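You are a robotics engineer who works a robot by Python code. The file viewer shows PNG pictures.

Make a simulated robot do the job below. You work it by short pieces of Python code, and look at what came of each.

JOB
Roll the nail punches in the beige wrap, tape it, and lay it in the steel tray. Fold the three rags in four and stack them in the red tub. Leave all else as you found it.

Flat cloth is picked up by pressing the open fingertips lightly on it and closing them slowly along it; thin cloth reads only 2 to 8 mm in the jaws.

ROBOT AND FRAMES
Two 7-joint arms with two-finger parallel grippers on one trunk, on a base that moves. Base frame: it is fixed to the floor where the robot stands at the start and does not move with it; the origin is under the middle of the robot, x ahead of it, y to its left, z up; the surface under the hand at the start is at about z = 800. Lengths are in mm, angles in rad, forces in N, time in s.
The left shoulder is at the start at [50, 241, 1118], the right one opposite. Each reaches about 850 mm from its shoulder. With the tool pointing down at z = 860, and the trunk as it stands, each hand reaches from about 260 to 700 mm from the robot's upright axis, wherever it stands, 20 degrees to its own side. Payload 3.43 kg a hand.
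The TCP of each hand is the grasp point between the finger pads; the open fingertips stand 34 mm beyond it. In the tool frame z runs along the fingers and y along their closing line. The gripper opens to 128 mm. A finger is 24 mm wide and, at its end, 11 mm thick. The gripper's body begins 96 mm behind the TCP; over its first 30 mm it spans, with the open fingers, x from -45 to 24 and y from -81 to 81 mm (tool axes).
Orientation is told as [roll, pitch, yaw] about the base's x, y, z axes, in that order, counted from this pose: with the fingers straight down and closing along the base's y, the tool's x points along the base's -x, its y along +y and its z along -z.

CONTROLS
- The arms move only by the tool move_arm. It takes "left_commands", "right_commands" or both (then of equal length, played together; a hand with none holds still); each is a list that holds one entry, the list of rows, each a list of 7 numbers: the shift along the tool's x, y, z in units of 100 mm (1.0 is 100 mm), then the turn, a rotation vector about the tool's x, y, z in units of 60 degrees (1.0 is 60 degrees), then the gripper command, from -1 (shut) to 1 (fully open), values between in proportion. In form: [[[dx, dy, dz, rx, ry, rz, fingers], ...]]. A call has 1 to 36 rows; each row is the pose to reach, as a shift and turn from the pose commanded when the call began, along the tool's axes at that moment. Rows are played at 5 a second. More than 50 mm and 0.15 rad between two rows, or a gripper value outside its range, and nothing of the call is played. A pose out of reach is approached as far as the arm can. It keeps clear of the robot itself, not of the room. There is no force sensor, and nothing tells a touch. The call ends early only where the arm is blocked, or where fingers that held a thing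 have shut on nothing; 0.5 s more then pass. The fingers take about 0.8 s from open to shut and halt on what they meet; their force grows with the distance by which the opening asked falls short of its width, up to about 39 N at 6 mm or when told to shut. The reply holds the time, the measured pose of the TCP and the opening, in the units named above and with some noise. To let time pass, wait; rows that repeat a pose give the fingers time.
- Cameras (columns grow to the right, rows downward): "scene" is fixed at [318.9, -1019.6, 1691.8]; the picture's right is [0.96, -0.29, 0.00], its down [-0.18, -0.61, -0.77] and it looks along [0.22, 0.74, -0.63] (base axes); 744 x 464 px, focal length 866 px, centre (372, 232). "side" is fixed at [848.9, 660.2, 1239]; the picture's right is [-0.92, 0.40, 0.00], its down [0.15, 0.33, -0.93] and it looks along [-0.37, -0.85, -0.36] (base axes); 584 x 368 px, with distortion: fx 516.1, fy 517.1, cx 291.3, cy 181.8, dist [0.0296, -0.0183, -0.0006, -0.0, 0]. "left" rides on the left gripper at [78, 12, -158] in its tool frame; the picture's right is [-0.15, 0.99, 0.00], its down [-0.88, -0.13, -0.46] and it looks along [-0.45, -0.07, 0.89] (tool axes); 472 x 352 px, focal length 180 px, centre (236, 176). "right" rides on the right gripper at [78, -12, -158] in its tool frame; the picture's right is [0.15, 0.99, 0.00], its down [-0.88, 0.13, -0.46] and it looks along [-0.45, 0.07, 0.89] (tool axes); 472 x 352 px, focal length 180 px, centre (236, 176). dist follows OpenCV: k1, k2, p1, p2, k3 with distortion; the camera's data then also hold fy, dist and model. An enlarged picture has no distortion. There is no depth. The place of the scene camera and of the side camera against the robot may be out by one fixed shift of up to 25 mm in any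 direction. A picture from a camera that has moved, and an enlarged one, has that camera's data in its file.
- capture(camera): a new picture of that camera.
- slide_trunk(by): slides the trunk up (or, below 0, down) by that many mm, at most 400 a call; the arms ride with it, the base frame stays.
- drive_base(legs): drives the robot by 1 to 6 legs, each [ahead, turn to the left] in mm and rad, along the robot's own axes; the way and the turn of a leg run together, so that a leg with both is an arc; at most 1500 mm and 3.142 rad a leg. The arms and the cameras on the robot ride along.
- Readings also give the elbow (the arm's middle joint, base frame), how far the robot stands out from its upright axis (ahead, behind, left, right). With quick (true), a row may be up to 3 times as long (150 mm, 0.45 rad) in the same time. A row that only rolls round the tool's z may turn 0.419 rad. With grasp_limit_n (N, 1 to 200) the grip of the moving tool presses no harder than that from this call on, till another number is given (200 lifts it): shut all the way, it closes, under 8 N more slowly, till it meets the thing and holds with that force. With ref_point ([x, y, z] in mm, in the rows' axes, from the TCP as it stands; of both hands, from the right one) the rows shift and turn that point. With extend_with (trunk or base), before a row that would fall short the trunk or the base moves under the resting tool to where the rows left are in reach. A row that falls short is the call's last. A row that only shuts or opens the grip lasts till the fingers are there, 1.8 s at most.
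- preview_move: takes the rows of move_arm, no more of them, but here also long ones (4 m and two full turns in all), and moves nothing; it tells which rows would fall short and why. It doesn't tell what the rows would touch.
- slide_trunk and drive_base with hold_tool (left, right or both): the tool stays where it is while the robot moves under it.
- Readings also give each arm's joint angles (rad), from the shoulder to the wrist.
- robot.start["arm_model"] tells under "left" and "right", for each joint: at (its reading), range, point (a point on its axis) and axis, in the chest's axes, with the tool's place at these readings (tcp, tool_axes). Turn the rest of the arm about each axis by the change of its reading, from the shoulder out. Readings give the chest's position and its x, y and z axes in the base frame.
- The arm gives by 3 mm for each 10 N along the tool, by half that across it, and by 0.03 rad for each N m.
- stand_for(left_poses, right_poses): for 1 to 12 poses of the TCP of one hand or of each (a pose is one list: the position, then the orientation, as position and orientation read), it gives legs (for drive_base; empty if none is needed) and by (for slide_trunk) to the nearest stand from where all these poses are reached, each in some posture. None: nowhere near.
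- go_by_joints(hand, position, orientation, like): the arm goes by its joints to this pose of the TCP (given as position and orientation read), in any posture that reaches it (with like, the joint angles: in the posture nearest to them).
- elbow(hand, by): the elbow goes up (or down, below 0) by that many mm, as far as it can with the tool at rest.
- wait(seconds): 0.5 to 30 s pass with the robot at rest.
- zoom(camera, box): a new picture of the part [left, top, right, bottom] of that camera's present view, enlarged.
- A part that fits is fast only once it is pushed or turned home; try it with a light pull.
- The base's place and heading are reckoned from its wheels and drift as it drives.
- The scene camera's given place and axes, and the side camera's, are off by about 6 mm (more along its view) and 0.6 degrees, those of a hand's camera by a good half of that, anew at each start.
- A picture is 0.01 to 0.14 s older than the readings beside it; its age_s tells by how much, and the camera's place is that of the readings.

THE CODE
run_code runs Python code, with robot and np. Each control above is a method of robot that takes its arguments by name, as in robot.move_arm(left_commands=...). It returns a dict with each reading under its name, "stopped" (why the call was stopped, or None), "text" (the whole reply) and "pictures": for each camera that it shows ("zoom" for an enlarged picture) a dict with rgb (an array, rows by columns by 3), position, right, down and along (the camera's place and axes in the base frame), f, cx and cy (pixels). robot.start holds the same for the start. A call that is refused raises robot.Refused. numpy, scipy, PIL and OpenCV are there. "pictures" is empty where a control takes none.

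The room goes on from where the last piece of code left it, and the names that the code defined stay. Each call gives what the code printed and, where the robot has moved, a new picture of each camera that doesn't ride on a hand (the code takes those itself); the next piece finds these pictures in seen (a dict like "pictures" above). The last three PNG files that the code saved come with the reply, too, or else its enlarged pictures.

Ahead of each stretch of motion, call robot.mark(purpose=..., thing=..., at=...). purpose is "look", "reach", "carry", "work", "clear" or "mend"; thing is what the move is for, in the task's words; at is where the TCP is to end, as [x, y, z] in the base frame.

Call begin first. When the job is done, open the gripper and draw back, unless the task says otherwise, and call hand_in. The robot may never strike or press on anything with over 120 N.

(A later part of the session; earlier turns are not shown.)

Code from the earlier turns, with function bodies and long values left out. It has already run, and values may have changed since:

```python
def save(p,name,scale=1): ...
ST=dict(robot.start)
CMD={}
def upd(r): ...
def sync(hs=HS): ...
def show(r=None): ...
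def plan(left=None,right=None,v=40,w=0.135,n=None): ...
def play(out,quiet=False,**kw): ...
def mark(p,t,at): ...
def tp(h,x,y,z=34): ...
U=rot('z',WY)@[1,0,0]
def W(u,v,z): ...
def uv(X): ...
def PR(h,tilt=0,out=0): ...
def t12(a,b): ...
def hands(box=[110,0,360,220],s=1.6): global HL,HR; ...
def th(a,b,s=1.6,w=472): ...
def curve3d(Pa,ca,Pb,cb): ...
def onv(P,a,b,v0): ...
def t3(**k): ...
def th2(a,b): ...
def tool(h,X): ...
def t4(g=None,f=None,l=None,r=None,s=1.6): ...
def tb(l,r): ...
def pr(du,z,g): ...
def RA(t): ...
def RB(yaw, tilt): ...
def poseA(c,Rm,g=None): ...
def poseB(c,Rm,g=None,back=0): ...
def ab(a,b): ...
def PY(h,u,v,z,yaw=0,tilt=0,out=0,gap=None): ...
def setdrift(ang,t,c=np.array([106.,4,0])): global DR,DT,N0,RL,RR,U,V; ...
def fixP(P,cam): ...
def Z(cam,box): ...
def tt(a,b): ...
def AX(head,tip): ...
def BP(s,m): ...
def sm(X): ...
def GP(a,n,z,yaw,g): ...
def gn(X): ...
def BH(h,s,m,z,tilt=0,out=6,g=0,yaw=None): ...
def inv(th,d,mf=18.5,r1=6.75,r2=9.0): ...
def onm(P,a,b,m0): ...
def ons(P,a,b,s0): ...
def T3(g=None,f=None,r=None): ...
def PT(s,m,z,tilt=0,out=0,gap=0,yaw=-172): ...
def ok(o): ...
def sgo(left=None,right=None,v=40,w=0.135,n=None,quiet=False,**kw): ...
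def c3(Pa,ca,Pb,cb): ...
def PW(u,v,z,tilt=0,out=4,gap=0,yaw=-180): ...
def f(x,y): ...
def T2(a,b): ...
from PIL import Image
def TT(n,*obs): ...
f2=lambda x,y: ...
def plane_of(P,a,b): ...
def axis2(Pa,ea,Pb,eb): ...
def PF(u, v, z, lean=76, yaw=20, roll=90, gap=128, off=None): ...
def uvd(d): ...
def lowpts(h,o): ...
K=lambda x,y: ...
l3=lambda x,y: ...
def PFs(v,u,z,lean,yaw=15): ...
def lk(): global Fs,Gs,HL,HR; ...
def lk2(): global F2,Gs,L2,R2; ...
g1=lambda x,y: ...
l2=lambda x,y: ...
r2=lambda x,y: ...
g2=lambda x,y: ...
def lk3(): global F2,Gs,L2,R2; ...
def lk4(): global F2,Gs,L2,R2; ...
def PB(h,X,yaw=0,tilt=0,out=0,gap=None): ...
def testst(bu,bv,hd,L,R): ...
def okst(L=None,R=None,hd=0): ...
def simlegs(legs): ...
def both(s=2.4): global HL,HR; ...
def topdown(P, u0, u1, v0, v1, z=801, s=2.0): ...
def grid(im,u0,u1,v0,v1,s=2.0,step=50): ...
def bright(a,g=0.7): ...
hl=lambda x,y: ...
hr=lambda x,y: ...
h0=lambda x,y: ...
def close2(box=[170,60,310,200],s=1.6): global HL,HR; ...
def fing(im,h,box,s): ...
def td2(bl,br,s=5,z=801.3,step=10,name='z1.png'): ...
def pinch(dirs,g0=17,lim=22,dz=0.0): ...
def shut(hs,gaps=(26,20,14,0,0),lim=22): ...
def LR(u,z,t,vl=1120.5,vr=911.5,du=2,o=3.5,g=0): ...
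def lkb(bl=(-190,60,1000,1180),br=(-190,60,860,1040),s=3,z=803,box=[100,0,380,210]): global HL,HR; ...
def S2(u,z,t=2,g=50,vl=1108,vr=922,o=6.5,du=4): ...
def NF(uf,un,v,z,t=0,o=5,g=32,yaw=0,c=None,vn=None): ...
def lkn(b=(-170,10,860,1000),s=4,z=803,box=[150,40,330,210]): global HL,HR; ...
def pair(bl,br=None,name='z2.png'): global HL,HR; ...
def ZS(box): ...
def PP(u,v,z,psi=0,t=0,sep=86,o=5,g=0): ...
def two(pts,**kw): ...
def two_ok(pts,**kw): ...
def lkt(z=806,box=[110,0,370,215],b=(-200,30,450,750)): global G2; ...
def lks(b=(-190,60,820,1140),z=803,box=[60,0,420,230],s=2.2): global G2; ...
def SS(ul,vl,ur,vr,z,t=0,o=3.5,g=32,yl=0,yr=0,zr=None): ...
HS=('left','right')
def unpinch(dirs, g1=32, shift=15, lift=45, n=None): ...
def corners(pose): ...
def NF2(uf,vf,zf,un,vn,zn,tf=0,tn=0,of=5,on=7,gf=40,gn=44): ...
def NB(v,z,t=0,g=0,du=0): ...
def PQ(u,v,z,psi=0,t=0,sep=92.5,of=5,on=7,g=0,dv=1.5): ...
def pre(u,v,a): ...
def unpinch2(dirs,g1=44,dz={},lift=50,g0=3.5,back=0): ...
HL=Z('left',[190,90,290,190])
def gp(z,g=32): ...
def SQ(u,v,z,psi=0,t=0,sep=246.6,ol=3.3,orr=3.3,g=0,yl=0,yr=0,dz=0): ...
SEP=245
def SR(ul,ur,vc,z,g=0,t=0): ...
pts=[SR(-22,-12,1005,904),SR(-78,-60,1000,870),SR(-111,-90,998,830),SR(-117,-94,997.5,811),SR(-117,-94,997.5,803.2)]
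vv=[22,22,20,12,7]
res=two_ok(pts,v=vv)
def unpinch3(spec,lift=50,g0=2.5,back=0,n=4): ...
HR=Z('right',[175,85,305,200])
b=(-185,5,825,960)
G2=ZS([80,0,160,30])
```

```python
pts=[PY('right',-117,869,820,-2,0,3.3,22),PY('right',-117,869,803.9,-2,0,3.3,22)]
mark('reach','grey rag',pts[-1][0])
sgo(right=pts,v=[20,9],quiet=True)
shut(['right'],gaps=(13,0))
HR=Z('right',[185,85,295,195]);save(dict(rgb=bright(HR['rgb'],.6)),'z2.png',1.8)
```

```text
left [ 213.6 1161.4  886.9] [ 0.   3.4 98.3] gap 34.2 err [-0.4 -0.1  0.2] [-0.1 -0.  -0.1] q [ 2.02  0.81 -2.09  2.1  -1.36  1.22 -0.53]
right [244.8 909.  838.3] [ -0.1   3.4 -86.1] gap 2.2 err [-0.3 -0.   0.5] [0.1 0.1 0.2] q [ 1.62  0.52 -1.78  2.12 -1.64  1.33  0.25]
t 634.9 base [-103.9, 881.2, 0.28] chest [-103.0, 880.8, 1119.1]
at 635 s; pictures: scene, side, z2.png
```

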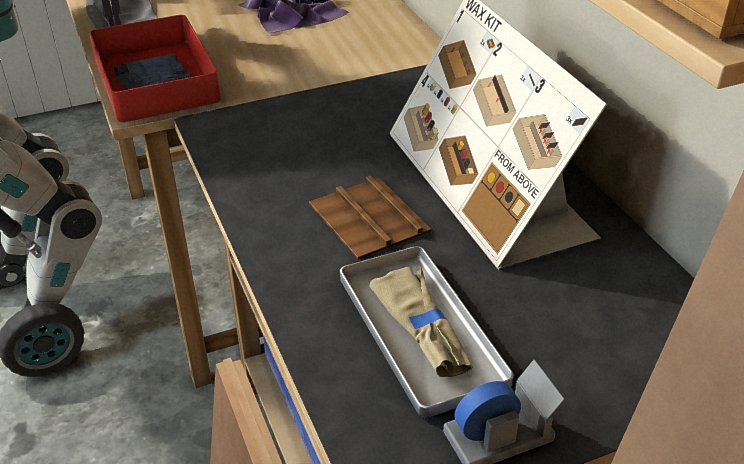

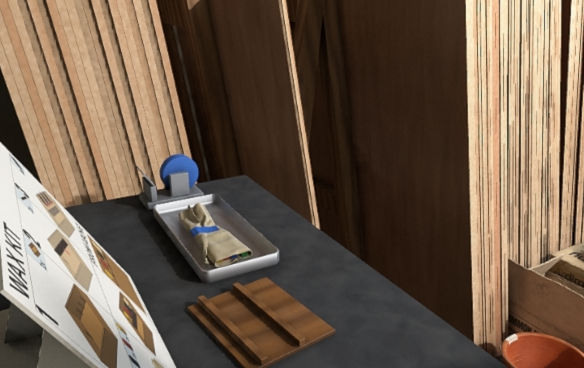

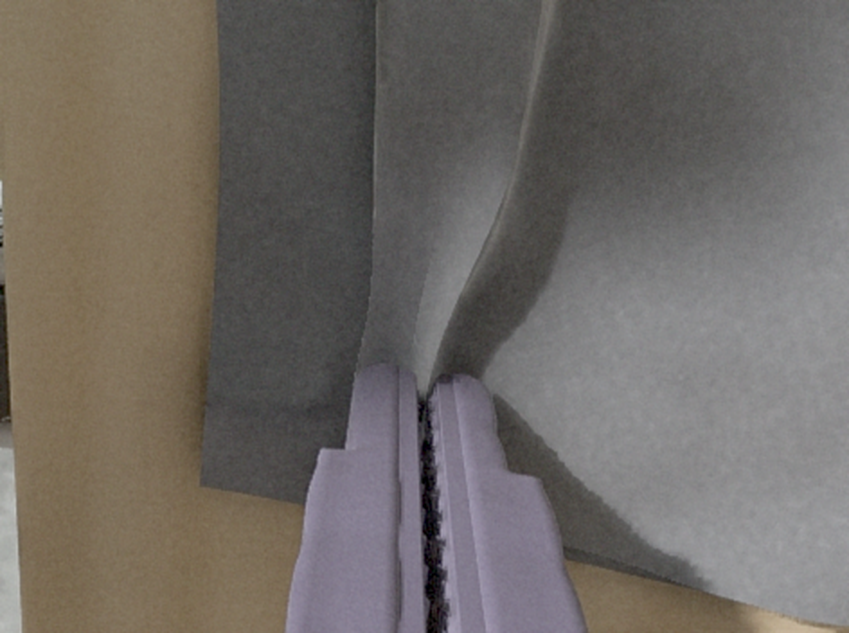

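```python
pts=[PY('right',-122,869,813,-2,0,3.3,0),PY('right',-140,870,812,-2,0,3.3,0),PY('right',-142,870,804.8,-2,0,3.3,0),
     PY('right',-142,870,804.8,-2,0,3.3,12),PY('right',-146,870,804.8,-2,0,3.3,22),PY('right',-151,870,805,-2,0,3.3,26),PY('right',-152,870,818,-2,0,3.3,28),PY('right',-148,872,845,8,0,2,32)]
mark('work','grey rag',pts[2][0])
sgo(right=pts,v=16,grasp_limit_n=200)
lks(b=(-200,80,830,1190),z=802.5,box=[60,0,420,268],s=2.2)
```

```text
left [ 213.7 1161.3  886.8] [ 0.   3.4 98.3] gap 34.2 err [-0.3 -0.2  0.1] [-0.1 -0.  -0.1] q [ 2.02  0.81 -2.09  2.1  -1.36  1.21 -0.53]
right [213.9 909.2 879.4] [  0.    2.2 -76.3] gap 31.7 err [-0.2 -0.5  0.4] [ 0.2  0.  -0.1] q [ 1.7   0.48 -1.71  2.2  -1.54  1.4   0.18]
t 642.2 base [-103.9, 881.2, 0.28] chest [-102.8, 880.7, 1121.3]
at 642 s; pictures: scene, side, z2.png, z1.png, z3.png
```

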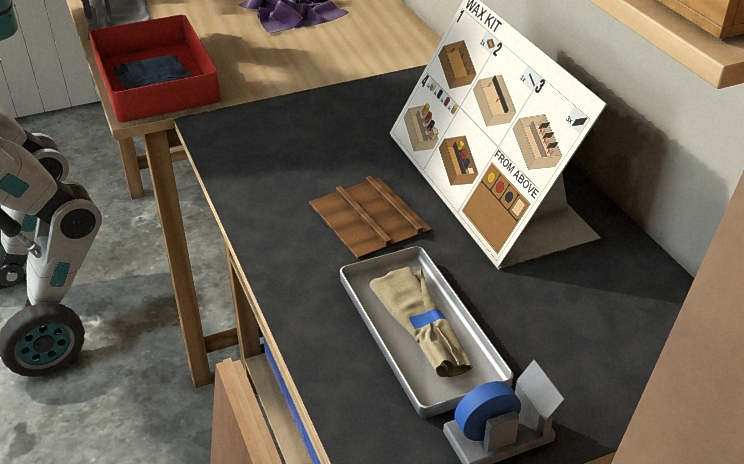

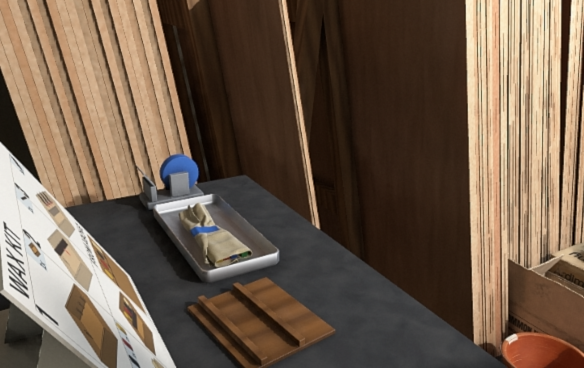

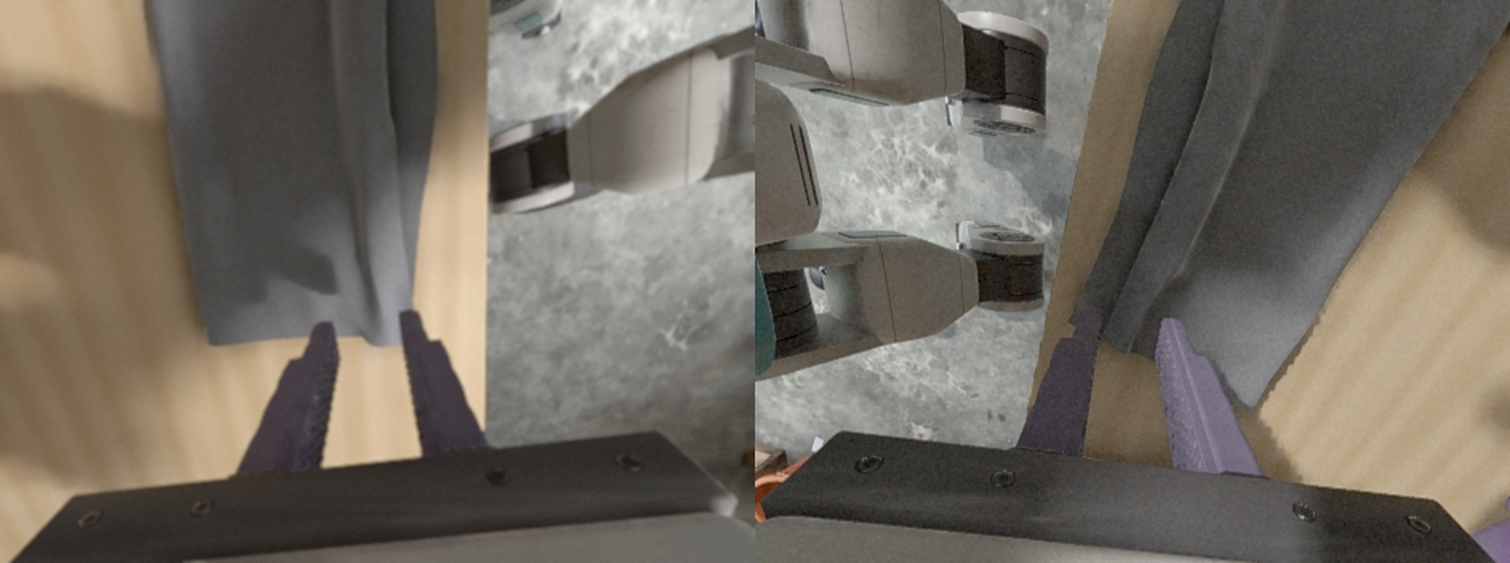

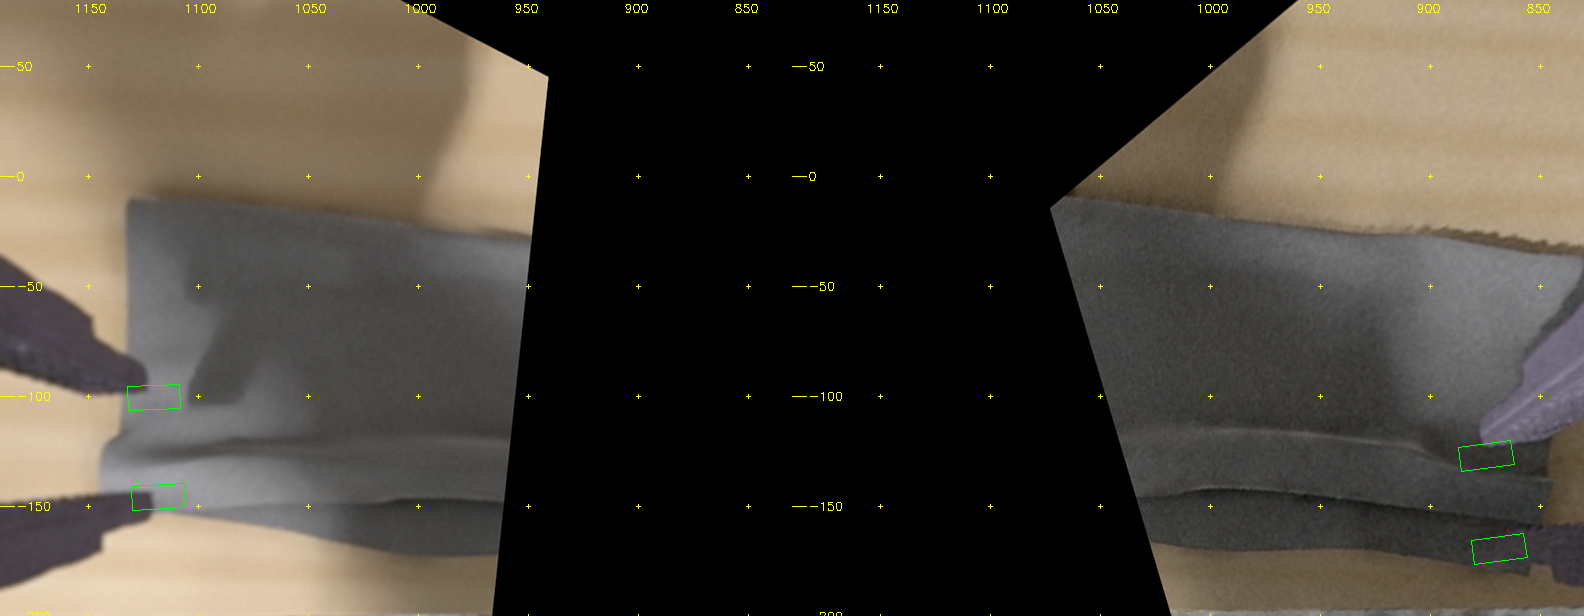

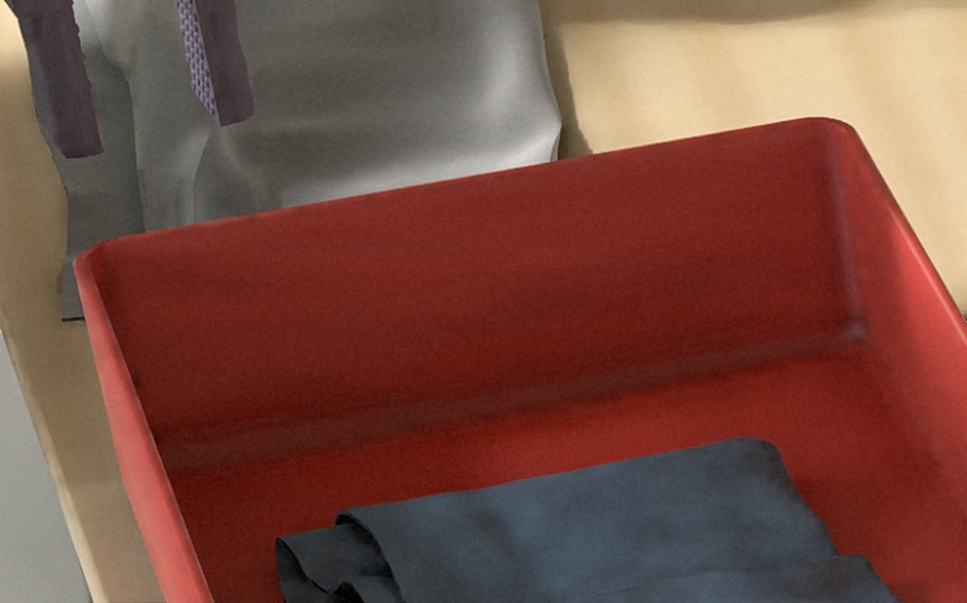

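```python
def NF3(uf,vf,zf,un,vn,zn,psi=0,tf=0,tn=0,of=4,on=6,gf=44,gn=44,pn=None):
    return PY('left',uf,vf,zf,90+psi,tf,-of,gf),PY('right',un,vn,zn,90+(psi if pn is None else pn),tn,-on,gn)
p1=(PY('left',-50,1000,868,50,0,-1,40),PY('right',-155,872,852,52,0,-1,40))
p2=NF3(-48,856,838,-156,874,838,-7)
res=two_ok([p1,p2]);print(res)
if res[1][0]:
    mark('reach','grey rag',p2[1][0])
    two([p1,p2])
    lks(b=(-200,10,790,950),z=802.5,box=[110,20,370,215],s=3.6)
```

```text
(12, (True, 'every row is in reach'))
left [317.1 904.7 871.7] [ -0.3  -4.2 178.9] gap 44.3 err [-0.2 -0.2 -0.2] [0.3 0.2 0.1] q [ 1.91 -0.18 -2.04  1.31 -1.01  1.23  0.99]
right [202.  912.6 872. ] [ 0. -6. -1.] gap 43.9 err [-0.1  0.5  0.2] [-0.  -0.   0.3] q [ 1.7   0.38 -1.73  2.25 -1.63  1.47 -0.97]
t 645.0 base [-103.9, 881.2, 0.28] chest [-102.8, 880.9, 1119.3]
at 645 s; pictures: scene, side, z2.png, z1.png, z3.png
```

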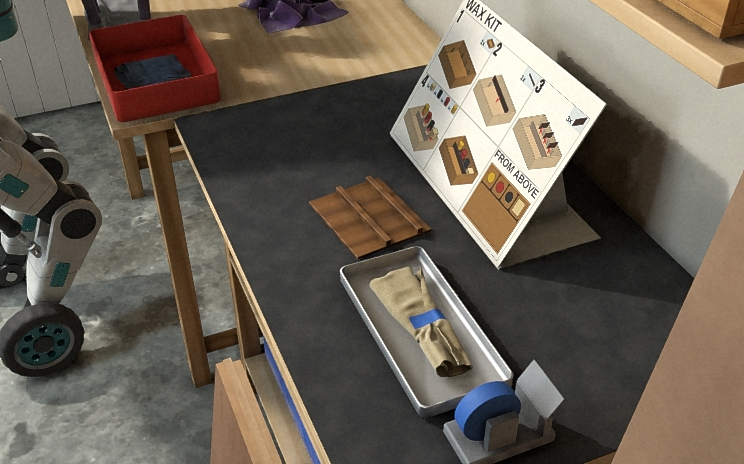

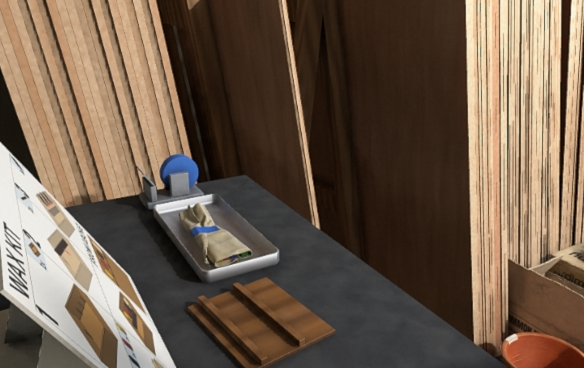

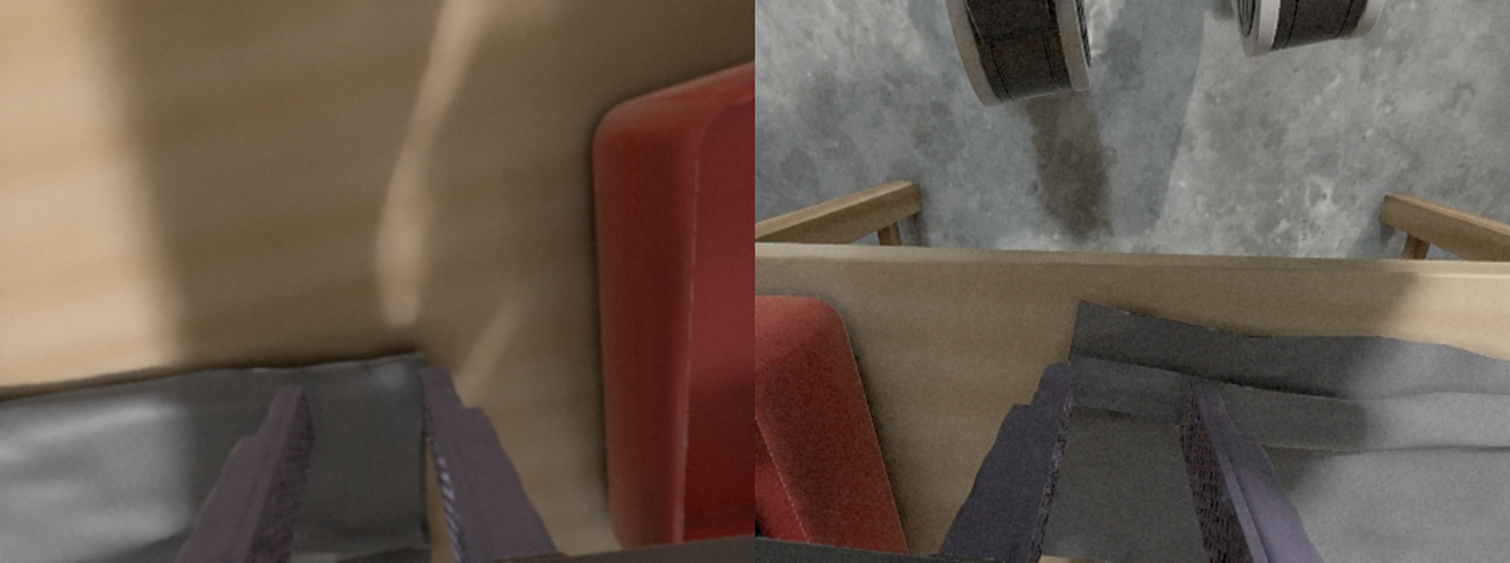

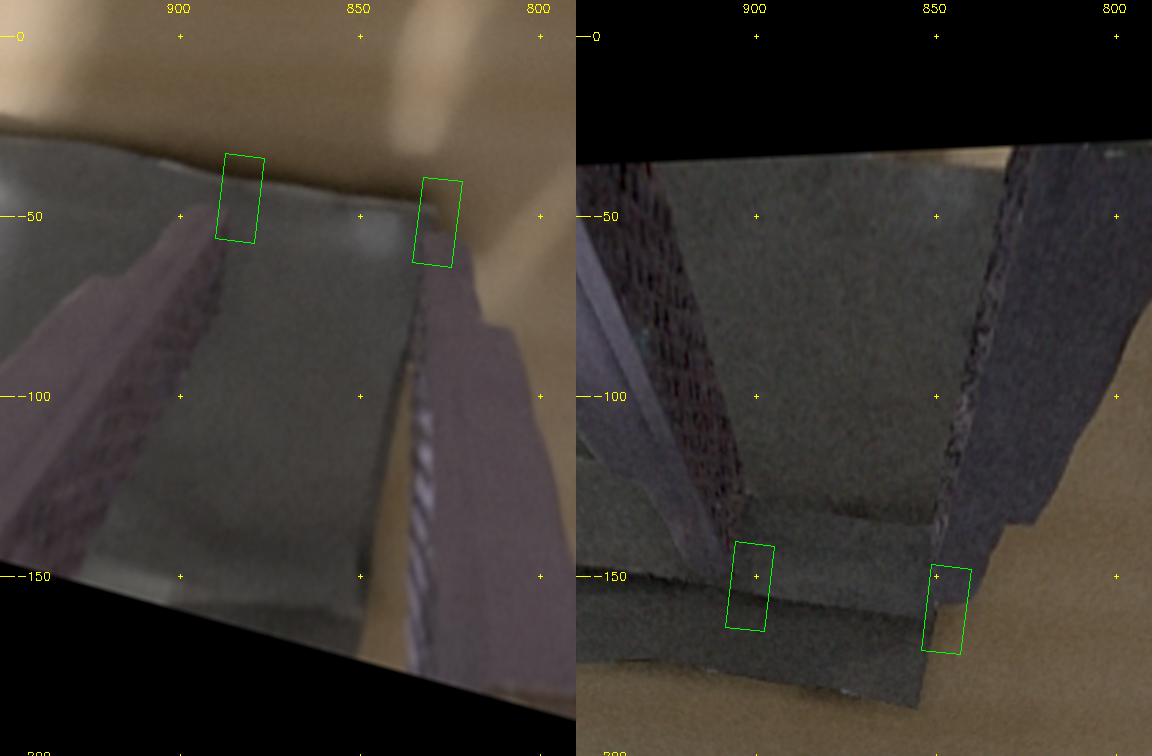

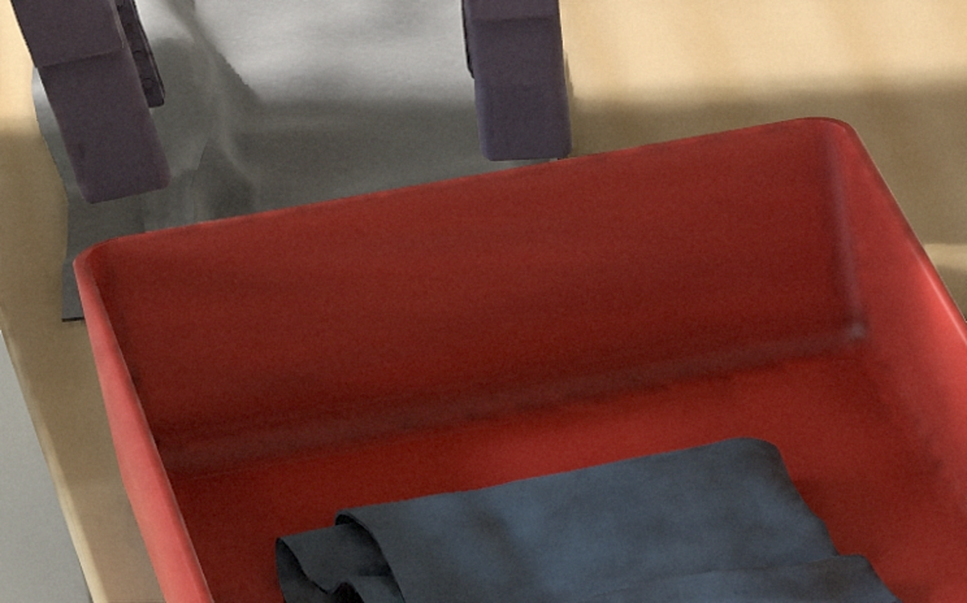

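```python
def q_(z): return NF3(-54,853.5,z+1.0,-156,869.5,z,-8,0,-1.3,4,6,42,44)
print(corners(q_(800.9)[1]))
mark('reach','grey rag',q_(800.9)[1][0])
two([q_(811),q_(800.9)],v=[25,6])
td2((-100,-10,810,910),(-195,-105,820,920),s=7,z=802.5)
mark('work','grey rag',CMD['right'][0])
r=play(plan([(None,None,g) for g in (36,30,25,20)],[(None,None,g) for g in (38,32,26,20)]),grasp_limit_n=22)
close2([190,80,290,180])
```

```text
[[-147.2  846.   801.7]
 [-170.9  849.4  799.1]
 [-148.8  835.1  801.4]
 [-172.4  838.5  798.9]
 [-141.1  889.6  802.7]
 [-164.8  893.   800.1]
 [-139.6  900.5  802.9]
 [-163.2  903.9  800.4]]
left [311.6 901.  836.5] [ -0.2  -4.  177.9] gap 41.0 err [ 0.  -0.7  0.7] [0.2 0.  0.2] q [ 1.85 -0.2  -2.08  1.32 -1.06  1.16  1.  ]
right [202.2 906.8 837. ] [ 1.5 -6.3 -2.2] gap 43.9 err [-0.4 -0.1  2.3] [ 0.2 -0.3  0.2] q [ 1.64  0.4  -1.82  2.27 -1.77  1.4  -0.92]
t 646.1 base [-103.9, 881.2, 0.28] chest [-103.3, 880.8, 1120.5]
left [312.  900.7 836.4] [ 1.000e-01 -4.100e+00  1.779e+02] gap 18.7 err [ 0.4 -1.   0.6] [-0.1  0.1  0.2] q [ 1.85 -0.2  -2.08  1.32 -1.06  1.16  1.  ]
right [202.4 907.2 836.6] [ 1.2 -6.1 -2.2] gap 19.1 err [-0.2  0.3  1.9] [-0.1 -0.1  0.2] q [ 1.64  0.39 -1.82  2.26 -1.76  1.4  -0.93]
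t 653.5 base [-103.9, 881.2, 0.28] chest [-103.2, 880.8, 1120.2]
at 654 s; pictures: scene, side, z1.png, z3.png
```

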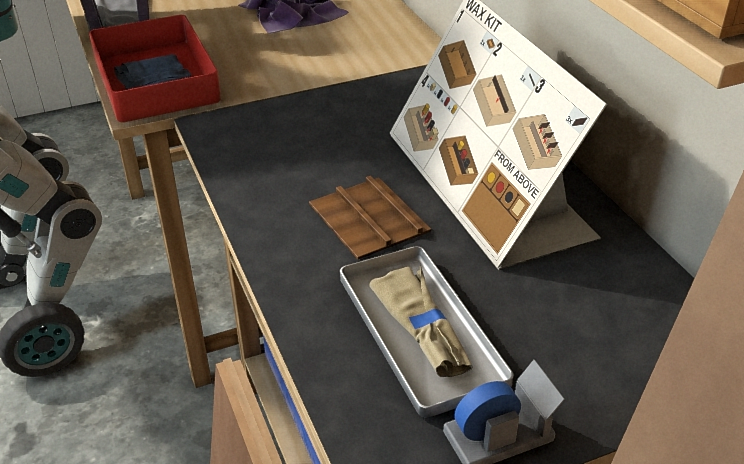

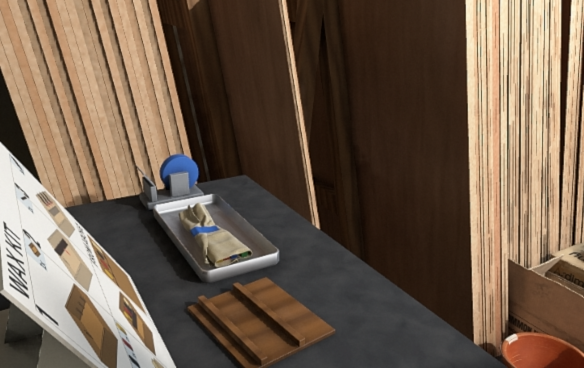

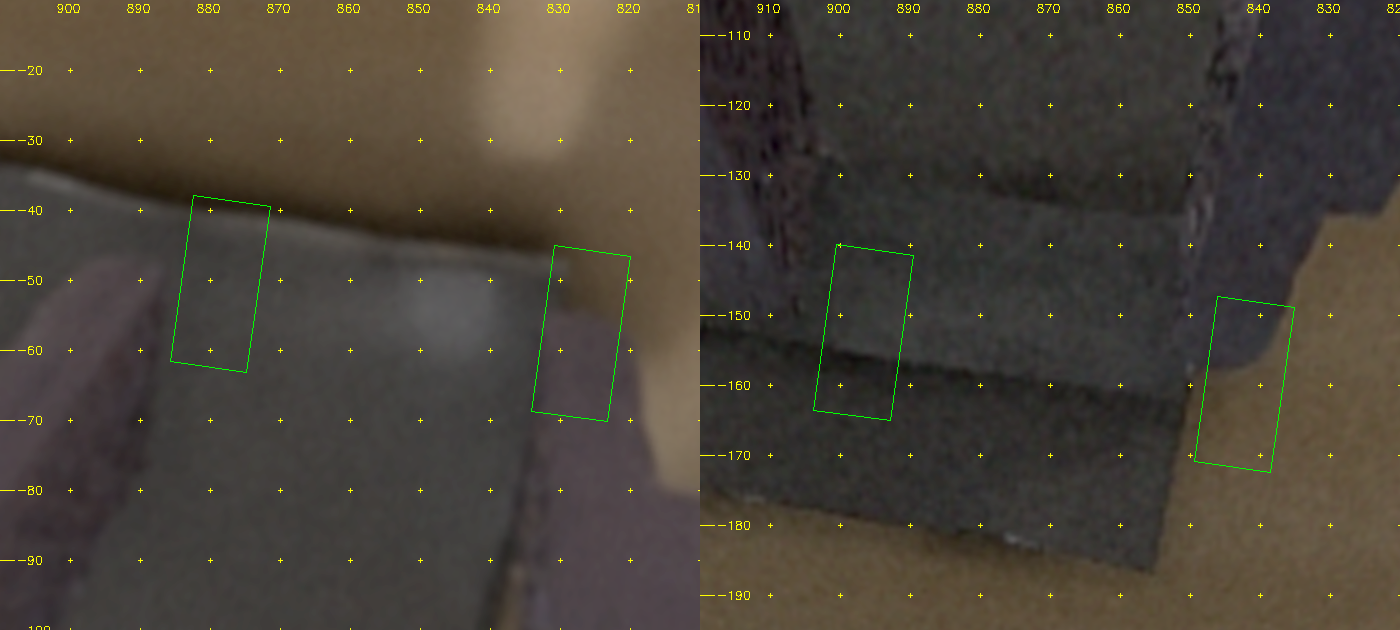

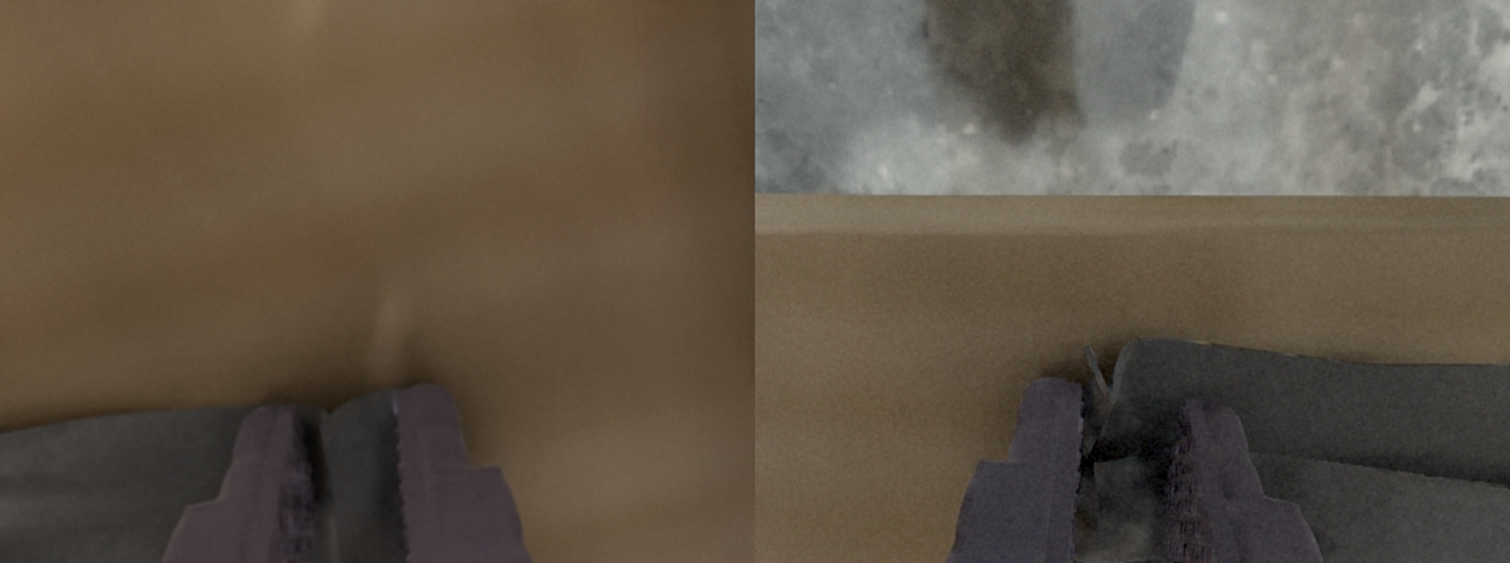

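```python
shut(HS,gaps=(14,0),lim=22)
SG=float(np.hypot(102,16));print(SG,np.degrees(np.arctan2(-16,102)))
def PG(u,v,z,psi=0,t=0,g=0): return PQ(u,v,z,psi,t,SG,4,6,g,0)
mark('carry','grey rag',PG(-103,872,880,-8.5)[1][0])
two([PG(-105,862,820,-8.9),PG(-103,874,882,-8)],v=[12,25])
pair([130,40,350,205])
G2=ZS([80,0,180,40]);save(dict(rgb=bright(G2['rgb'],.7)),'z3.png',1.3)
```

```text
left [312.  901.3 836.6] [ -0.2  -3.8 177.8] gap 3.6 err [ 0.4 -0.4  0.8] [ 0.2 -0.2  0. ] q [ 1.85 -0.2  -2.08  1.32 -1.06  1.16  1.  ]
right [202.4 907.2 836.6] [ 1.5 -6.1 -2.2] gap 3.6 err [-0.2  0.3  1.9] [ 0.2 -0.1  0.2] q [ 1.64  0.4  -1.82  2.27 -1.77  1.4  -0.93]
t 656.0 base [-103.9, 881.2, 0.28] chest [-103.2, 880.8, 1120.2]
103.24727599312246 -8.914926957147866
left [312.4 915.1 916. ] [-1.000e-01 -4.200e+00  1.775e+02] gap 3.6 err [ 0.  -0.1  0.1] [ 0.1  0.2 -0.2] q [ 1.98 -0.12 -1.97  1.36 -0.99  1.3   0.96]
right [203.3 918.9 915.9] [-0.2 -5.7 -2.2] gap 3.6 err [ 0.  -0.6  0.1] [-0.2  0.3  0.1] q [ 1.78  0.37 -1.64  2.22 -1.49  1.52 -0.98]
t 657.5 base [-103.9, 881.2, 0.28] chest [-102.7, 880.8, 1120.2]
at 658 s; pictures: scene, side, z2.png, z3.png
```

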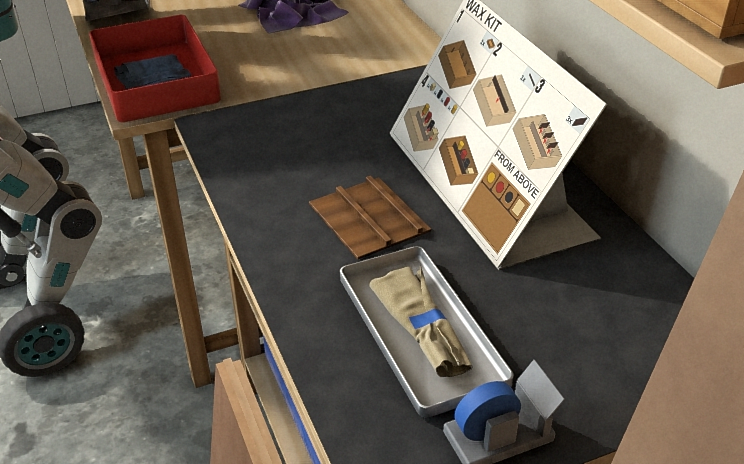

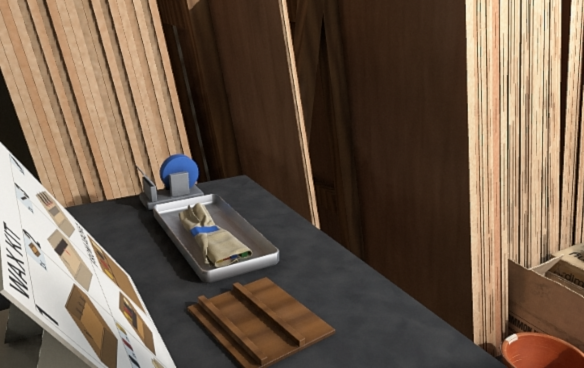

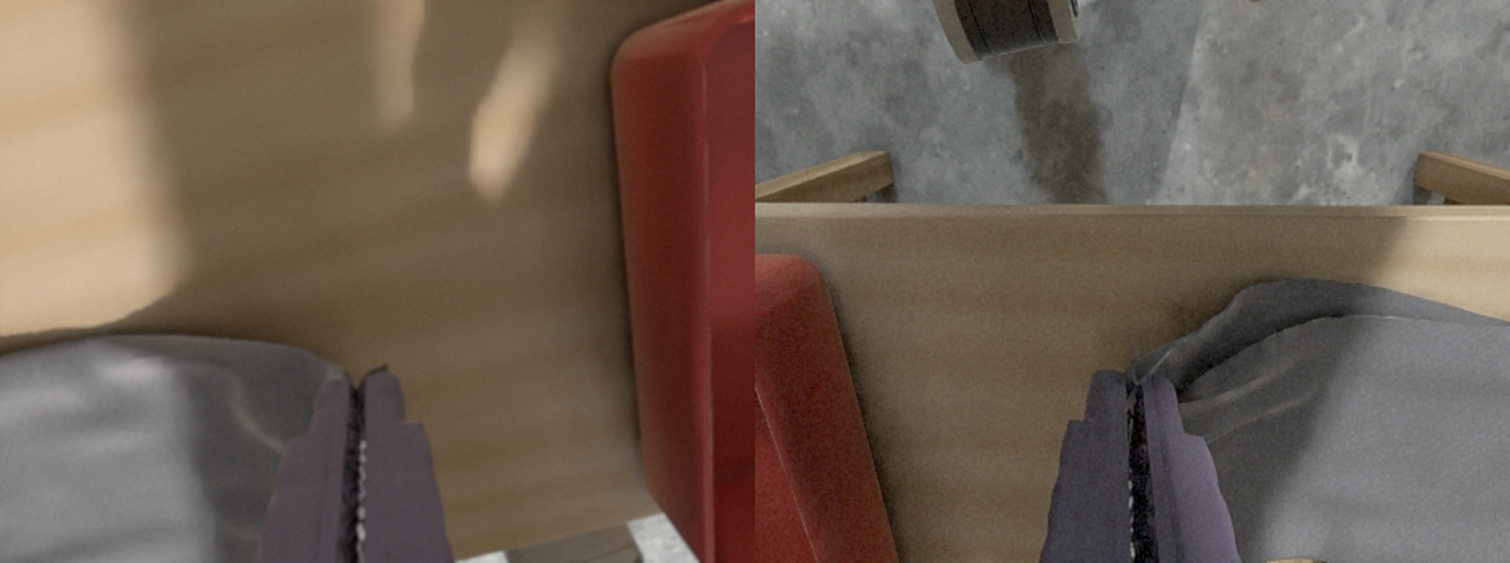

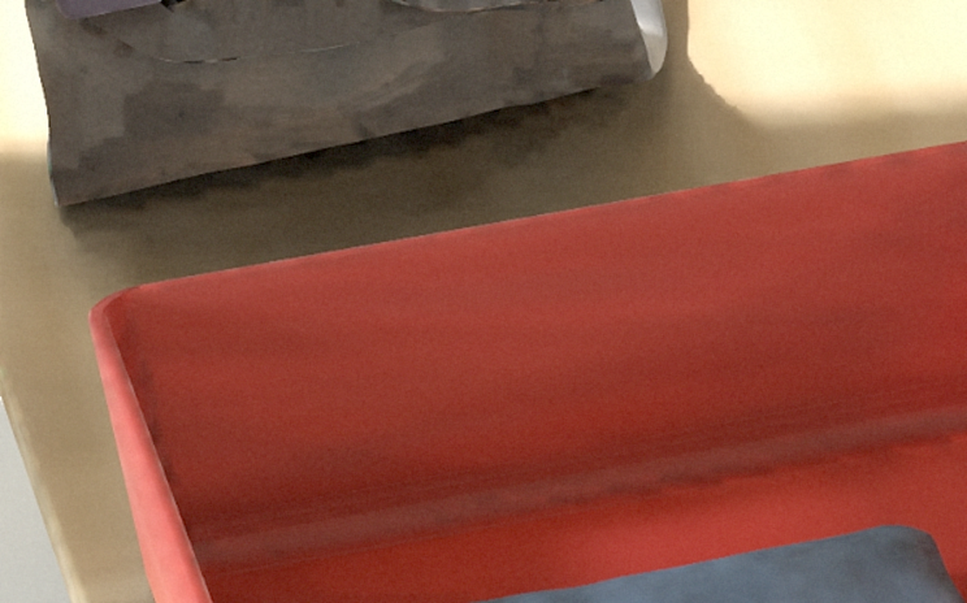

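```python
B=uv(np.array(ST['robot x, y, heading'][:2]+[0]))[:2]
for vt,tt in ((560,12),(575,14),(590,16),(600,20)):
    c=pre(-80,vt,0.82)
    pts=[PG(-100,905,960,-6),PG(-92,945,1050,-2,3),PG(-55,955,1118,14,tt*0.6),PG(c[0],c[1],1150,46,tt)]
    res=two_ok(pts,v=36);print(vt,tt,c,res)
    if res[1][0]: break
if res[1][0]:
    mark('carry','grey rag',W(-130,vt,1184))
    two(pts,v=36)
    both()
```

```text
560 12 [ 26.71384904 942.87264736] (14, (True, 'every row is in reach'))
left [ 408.8 1045.8 1183.1] [  12.1   -3.8 -129. ] gap 3.6 err [ 0.3  0.2 -0.1] [ 0.1 -0.1  0.1] q [ 2.26  0.03 -1.94  0.74 -0.74  1.69  1.33]
right [ 341.   959.9 1183.5] [-12.2  -5.9  52.9] gap 3.6 err [0.1 0.1 0.4] [-0.1 -0.1 -0.1] q [ 2.3   0.2  -1.61  1.32 -1.14  1.86 -2.64]
t 661.0 base [-103.9, 881.2, 0.28] chest [-102.9, 880.9, 1118.7]
at 661 s; pictures: scene, side, z1.png, z2.png
```

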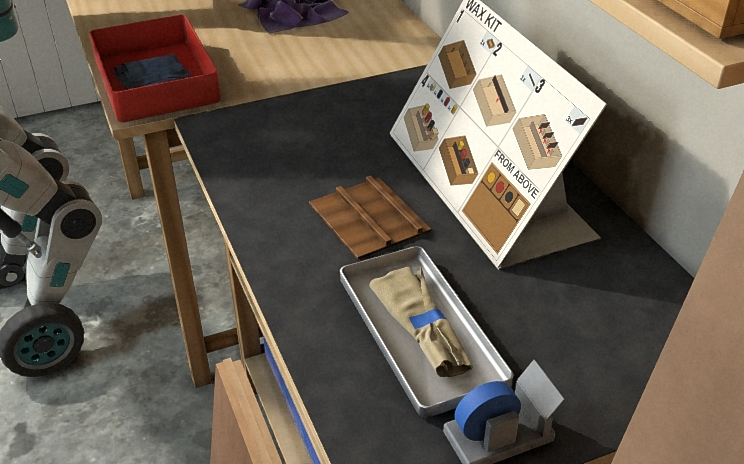

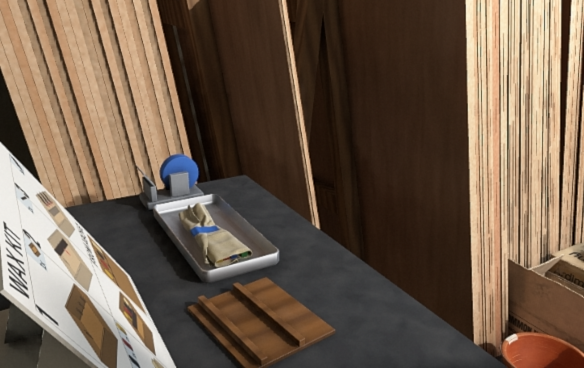

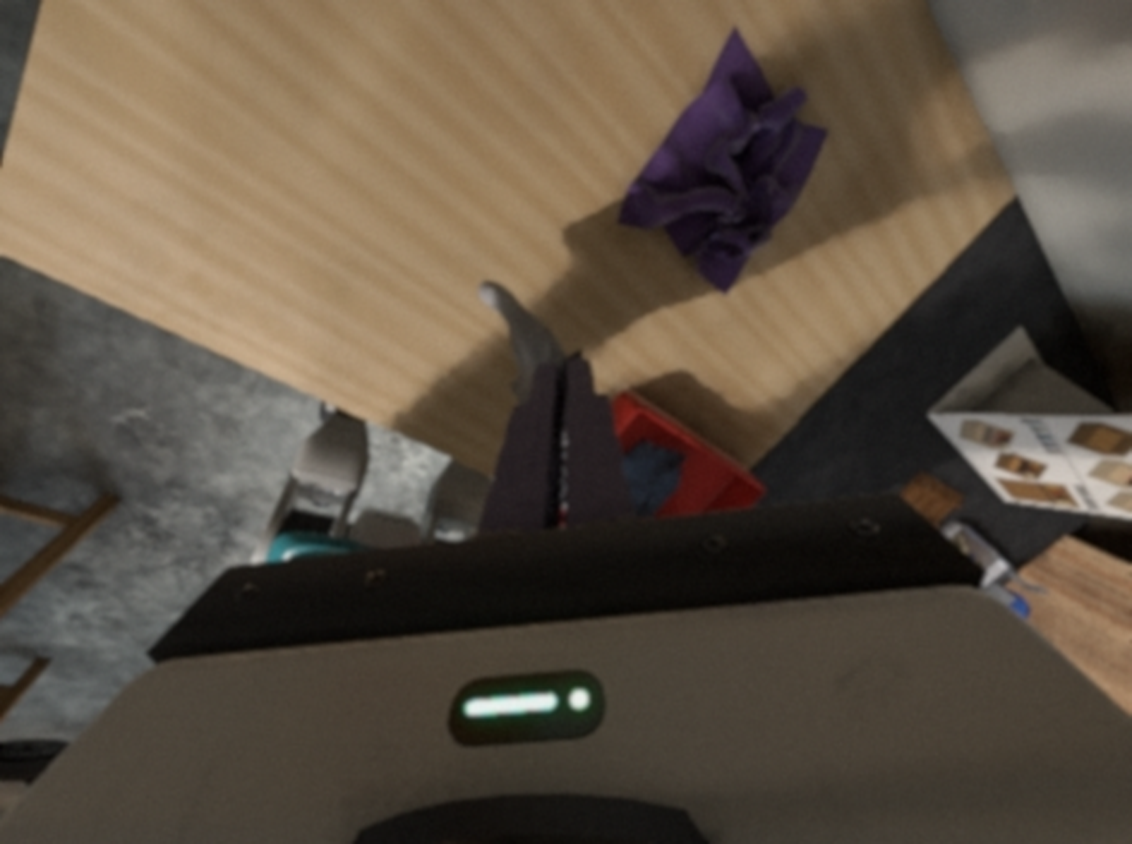

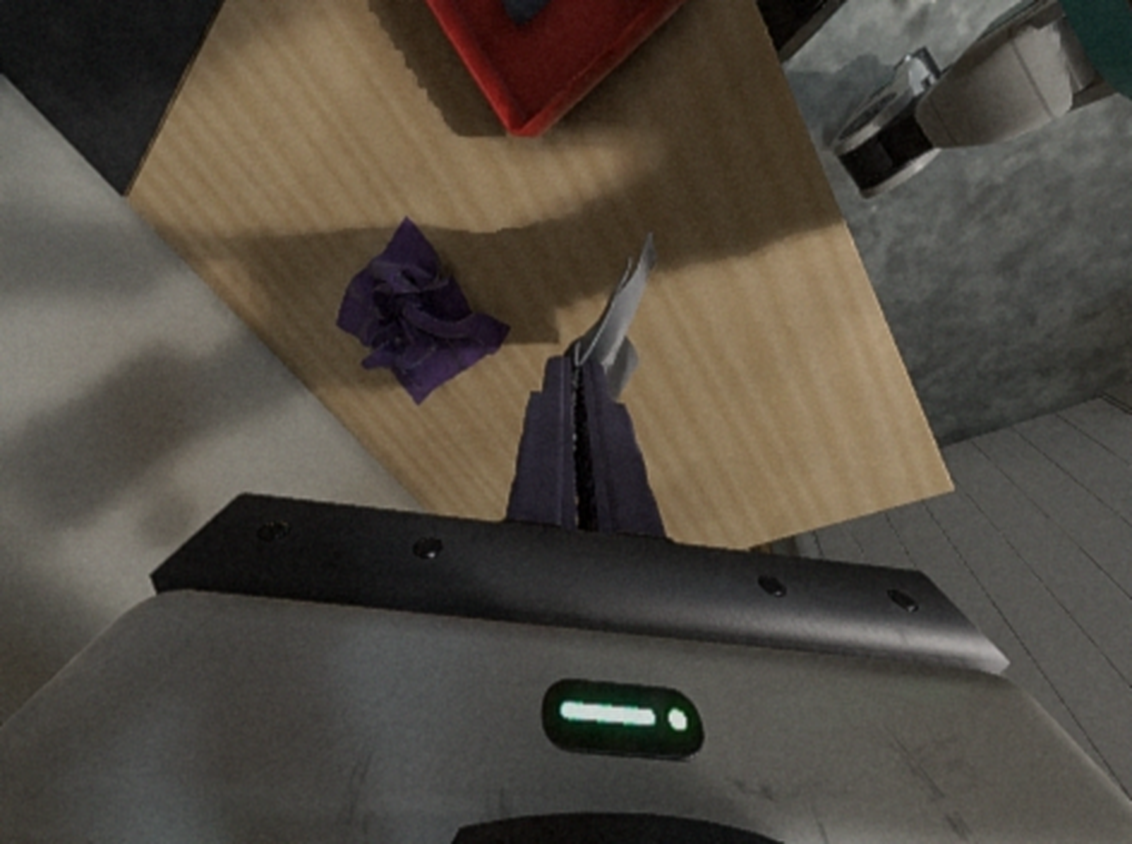

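```python
X=TT('fold corner',(HL,485/2.4,293/2.4),(HR,614/2.4,400/2.4))
if X[2]>868:
    r=robot.drive_base(legs=[[0,-0.80]]);upd(r);sync();show(r)
    print(uv(tp('left',0,0)),uv(tp('right',0,0)))
    lkt()
```

```text
fold corner [  50.1 1000.9  952.7] [4.0, 4.0]
left [ 362.   611.8 1182.7] [  12.1   -3.9 -176.8] gap 3.6 err [0. 0. 0.] [0. 0. 0.] q [ 2.26  0.03 -1.94  0.74 -0.74  1.69  1.33]
right [ 252.8  604.6 1182.8] [-12.2  -5.8   5.1] gap 3.6 err [0. 0. 0.] [0. 0. 0.] q [ 2.3   0.2  -1.61  1.32 -1.14  1.86 -2.64]
t 665.0 base [-103.1, 882.3, -0.557] chest [-102.8, 880.8, 1118.7]
[ -33.   552.6 1149.5] [-136.6  556.2 1149.7]
at 666 s; pictures: scene, side, z2.png, z3.png, z1.png
```

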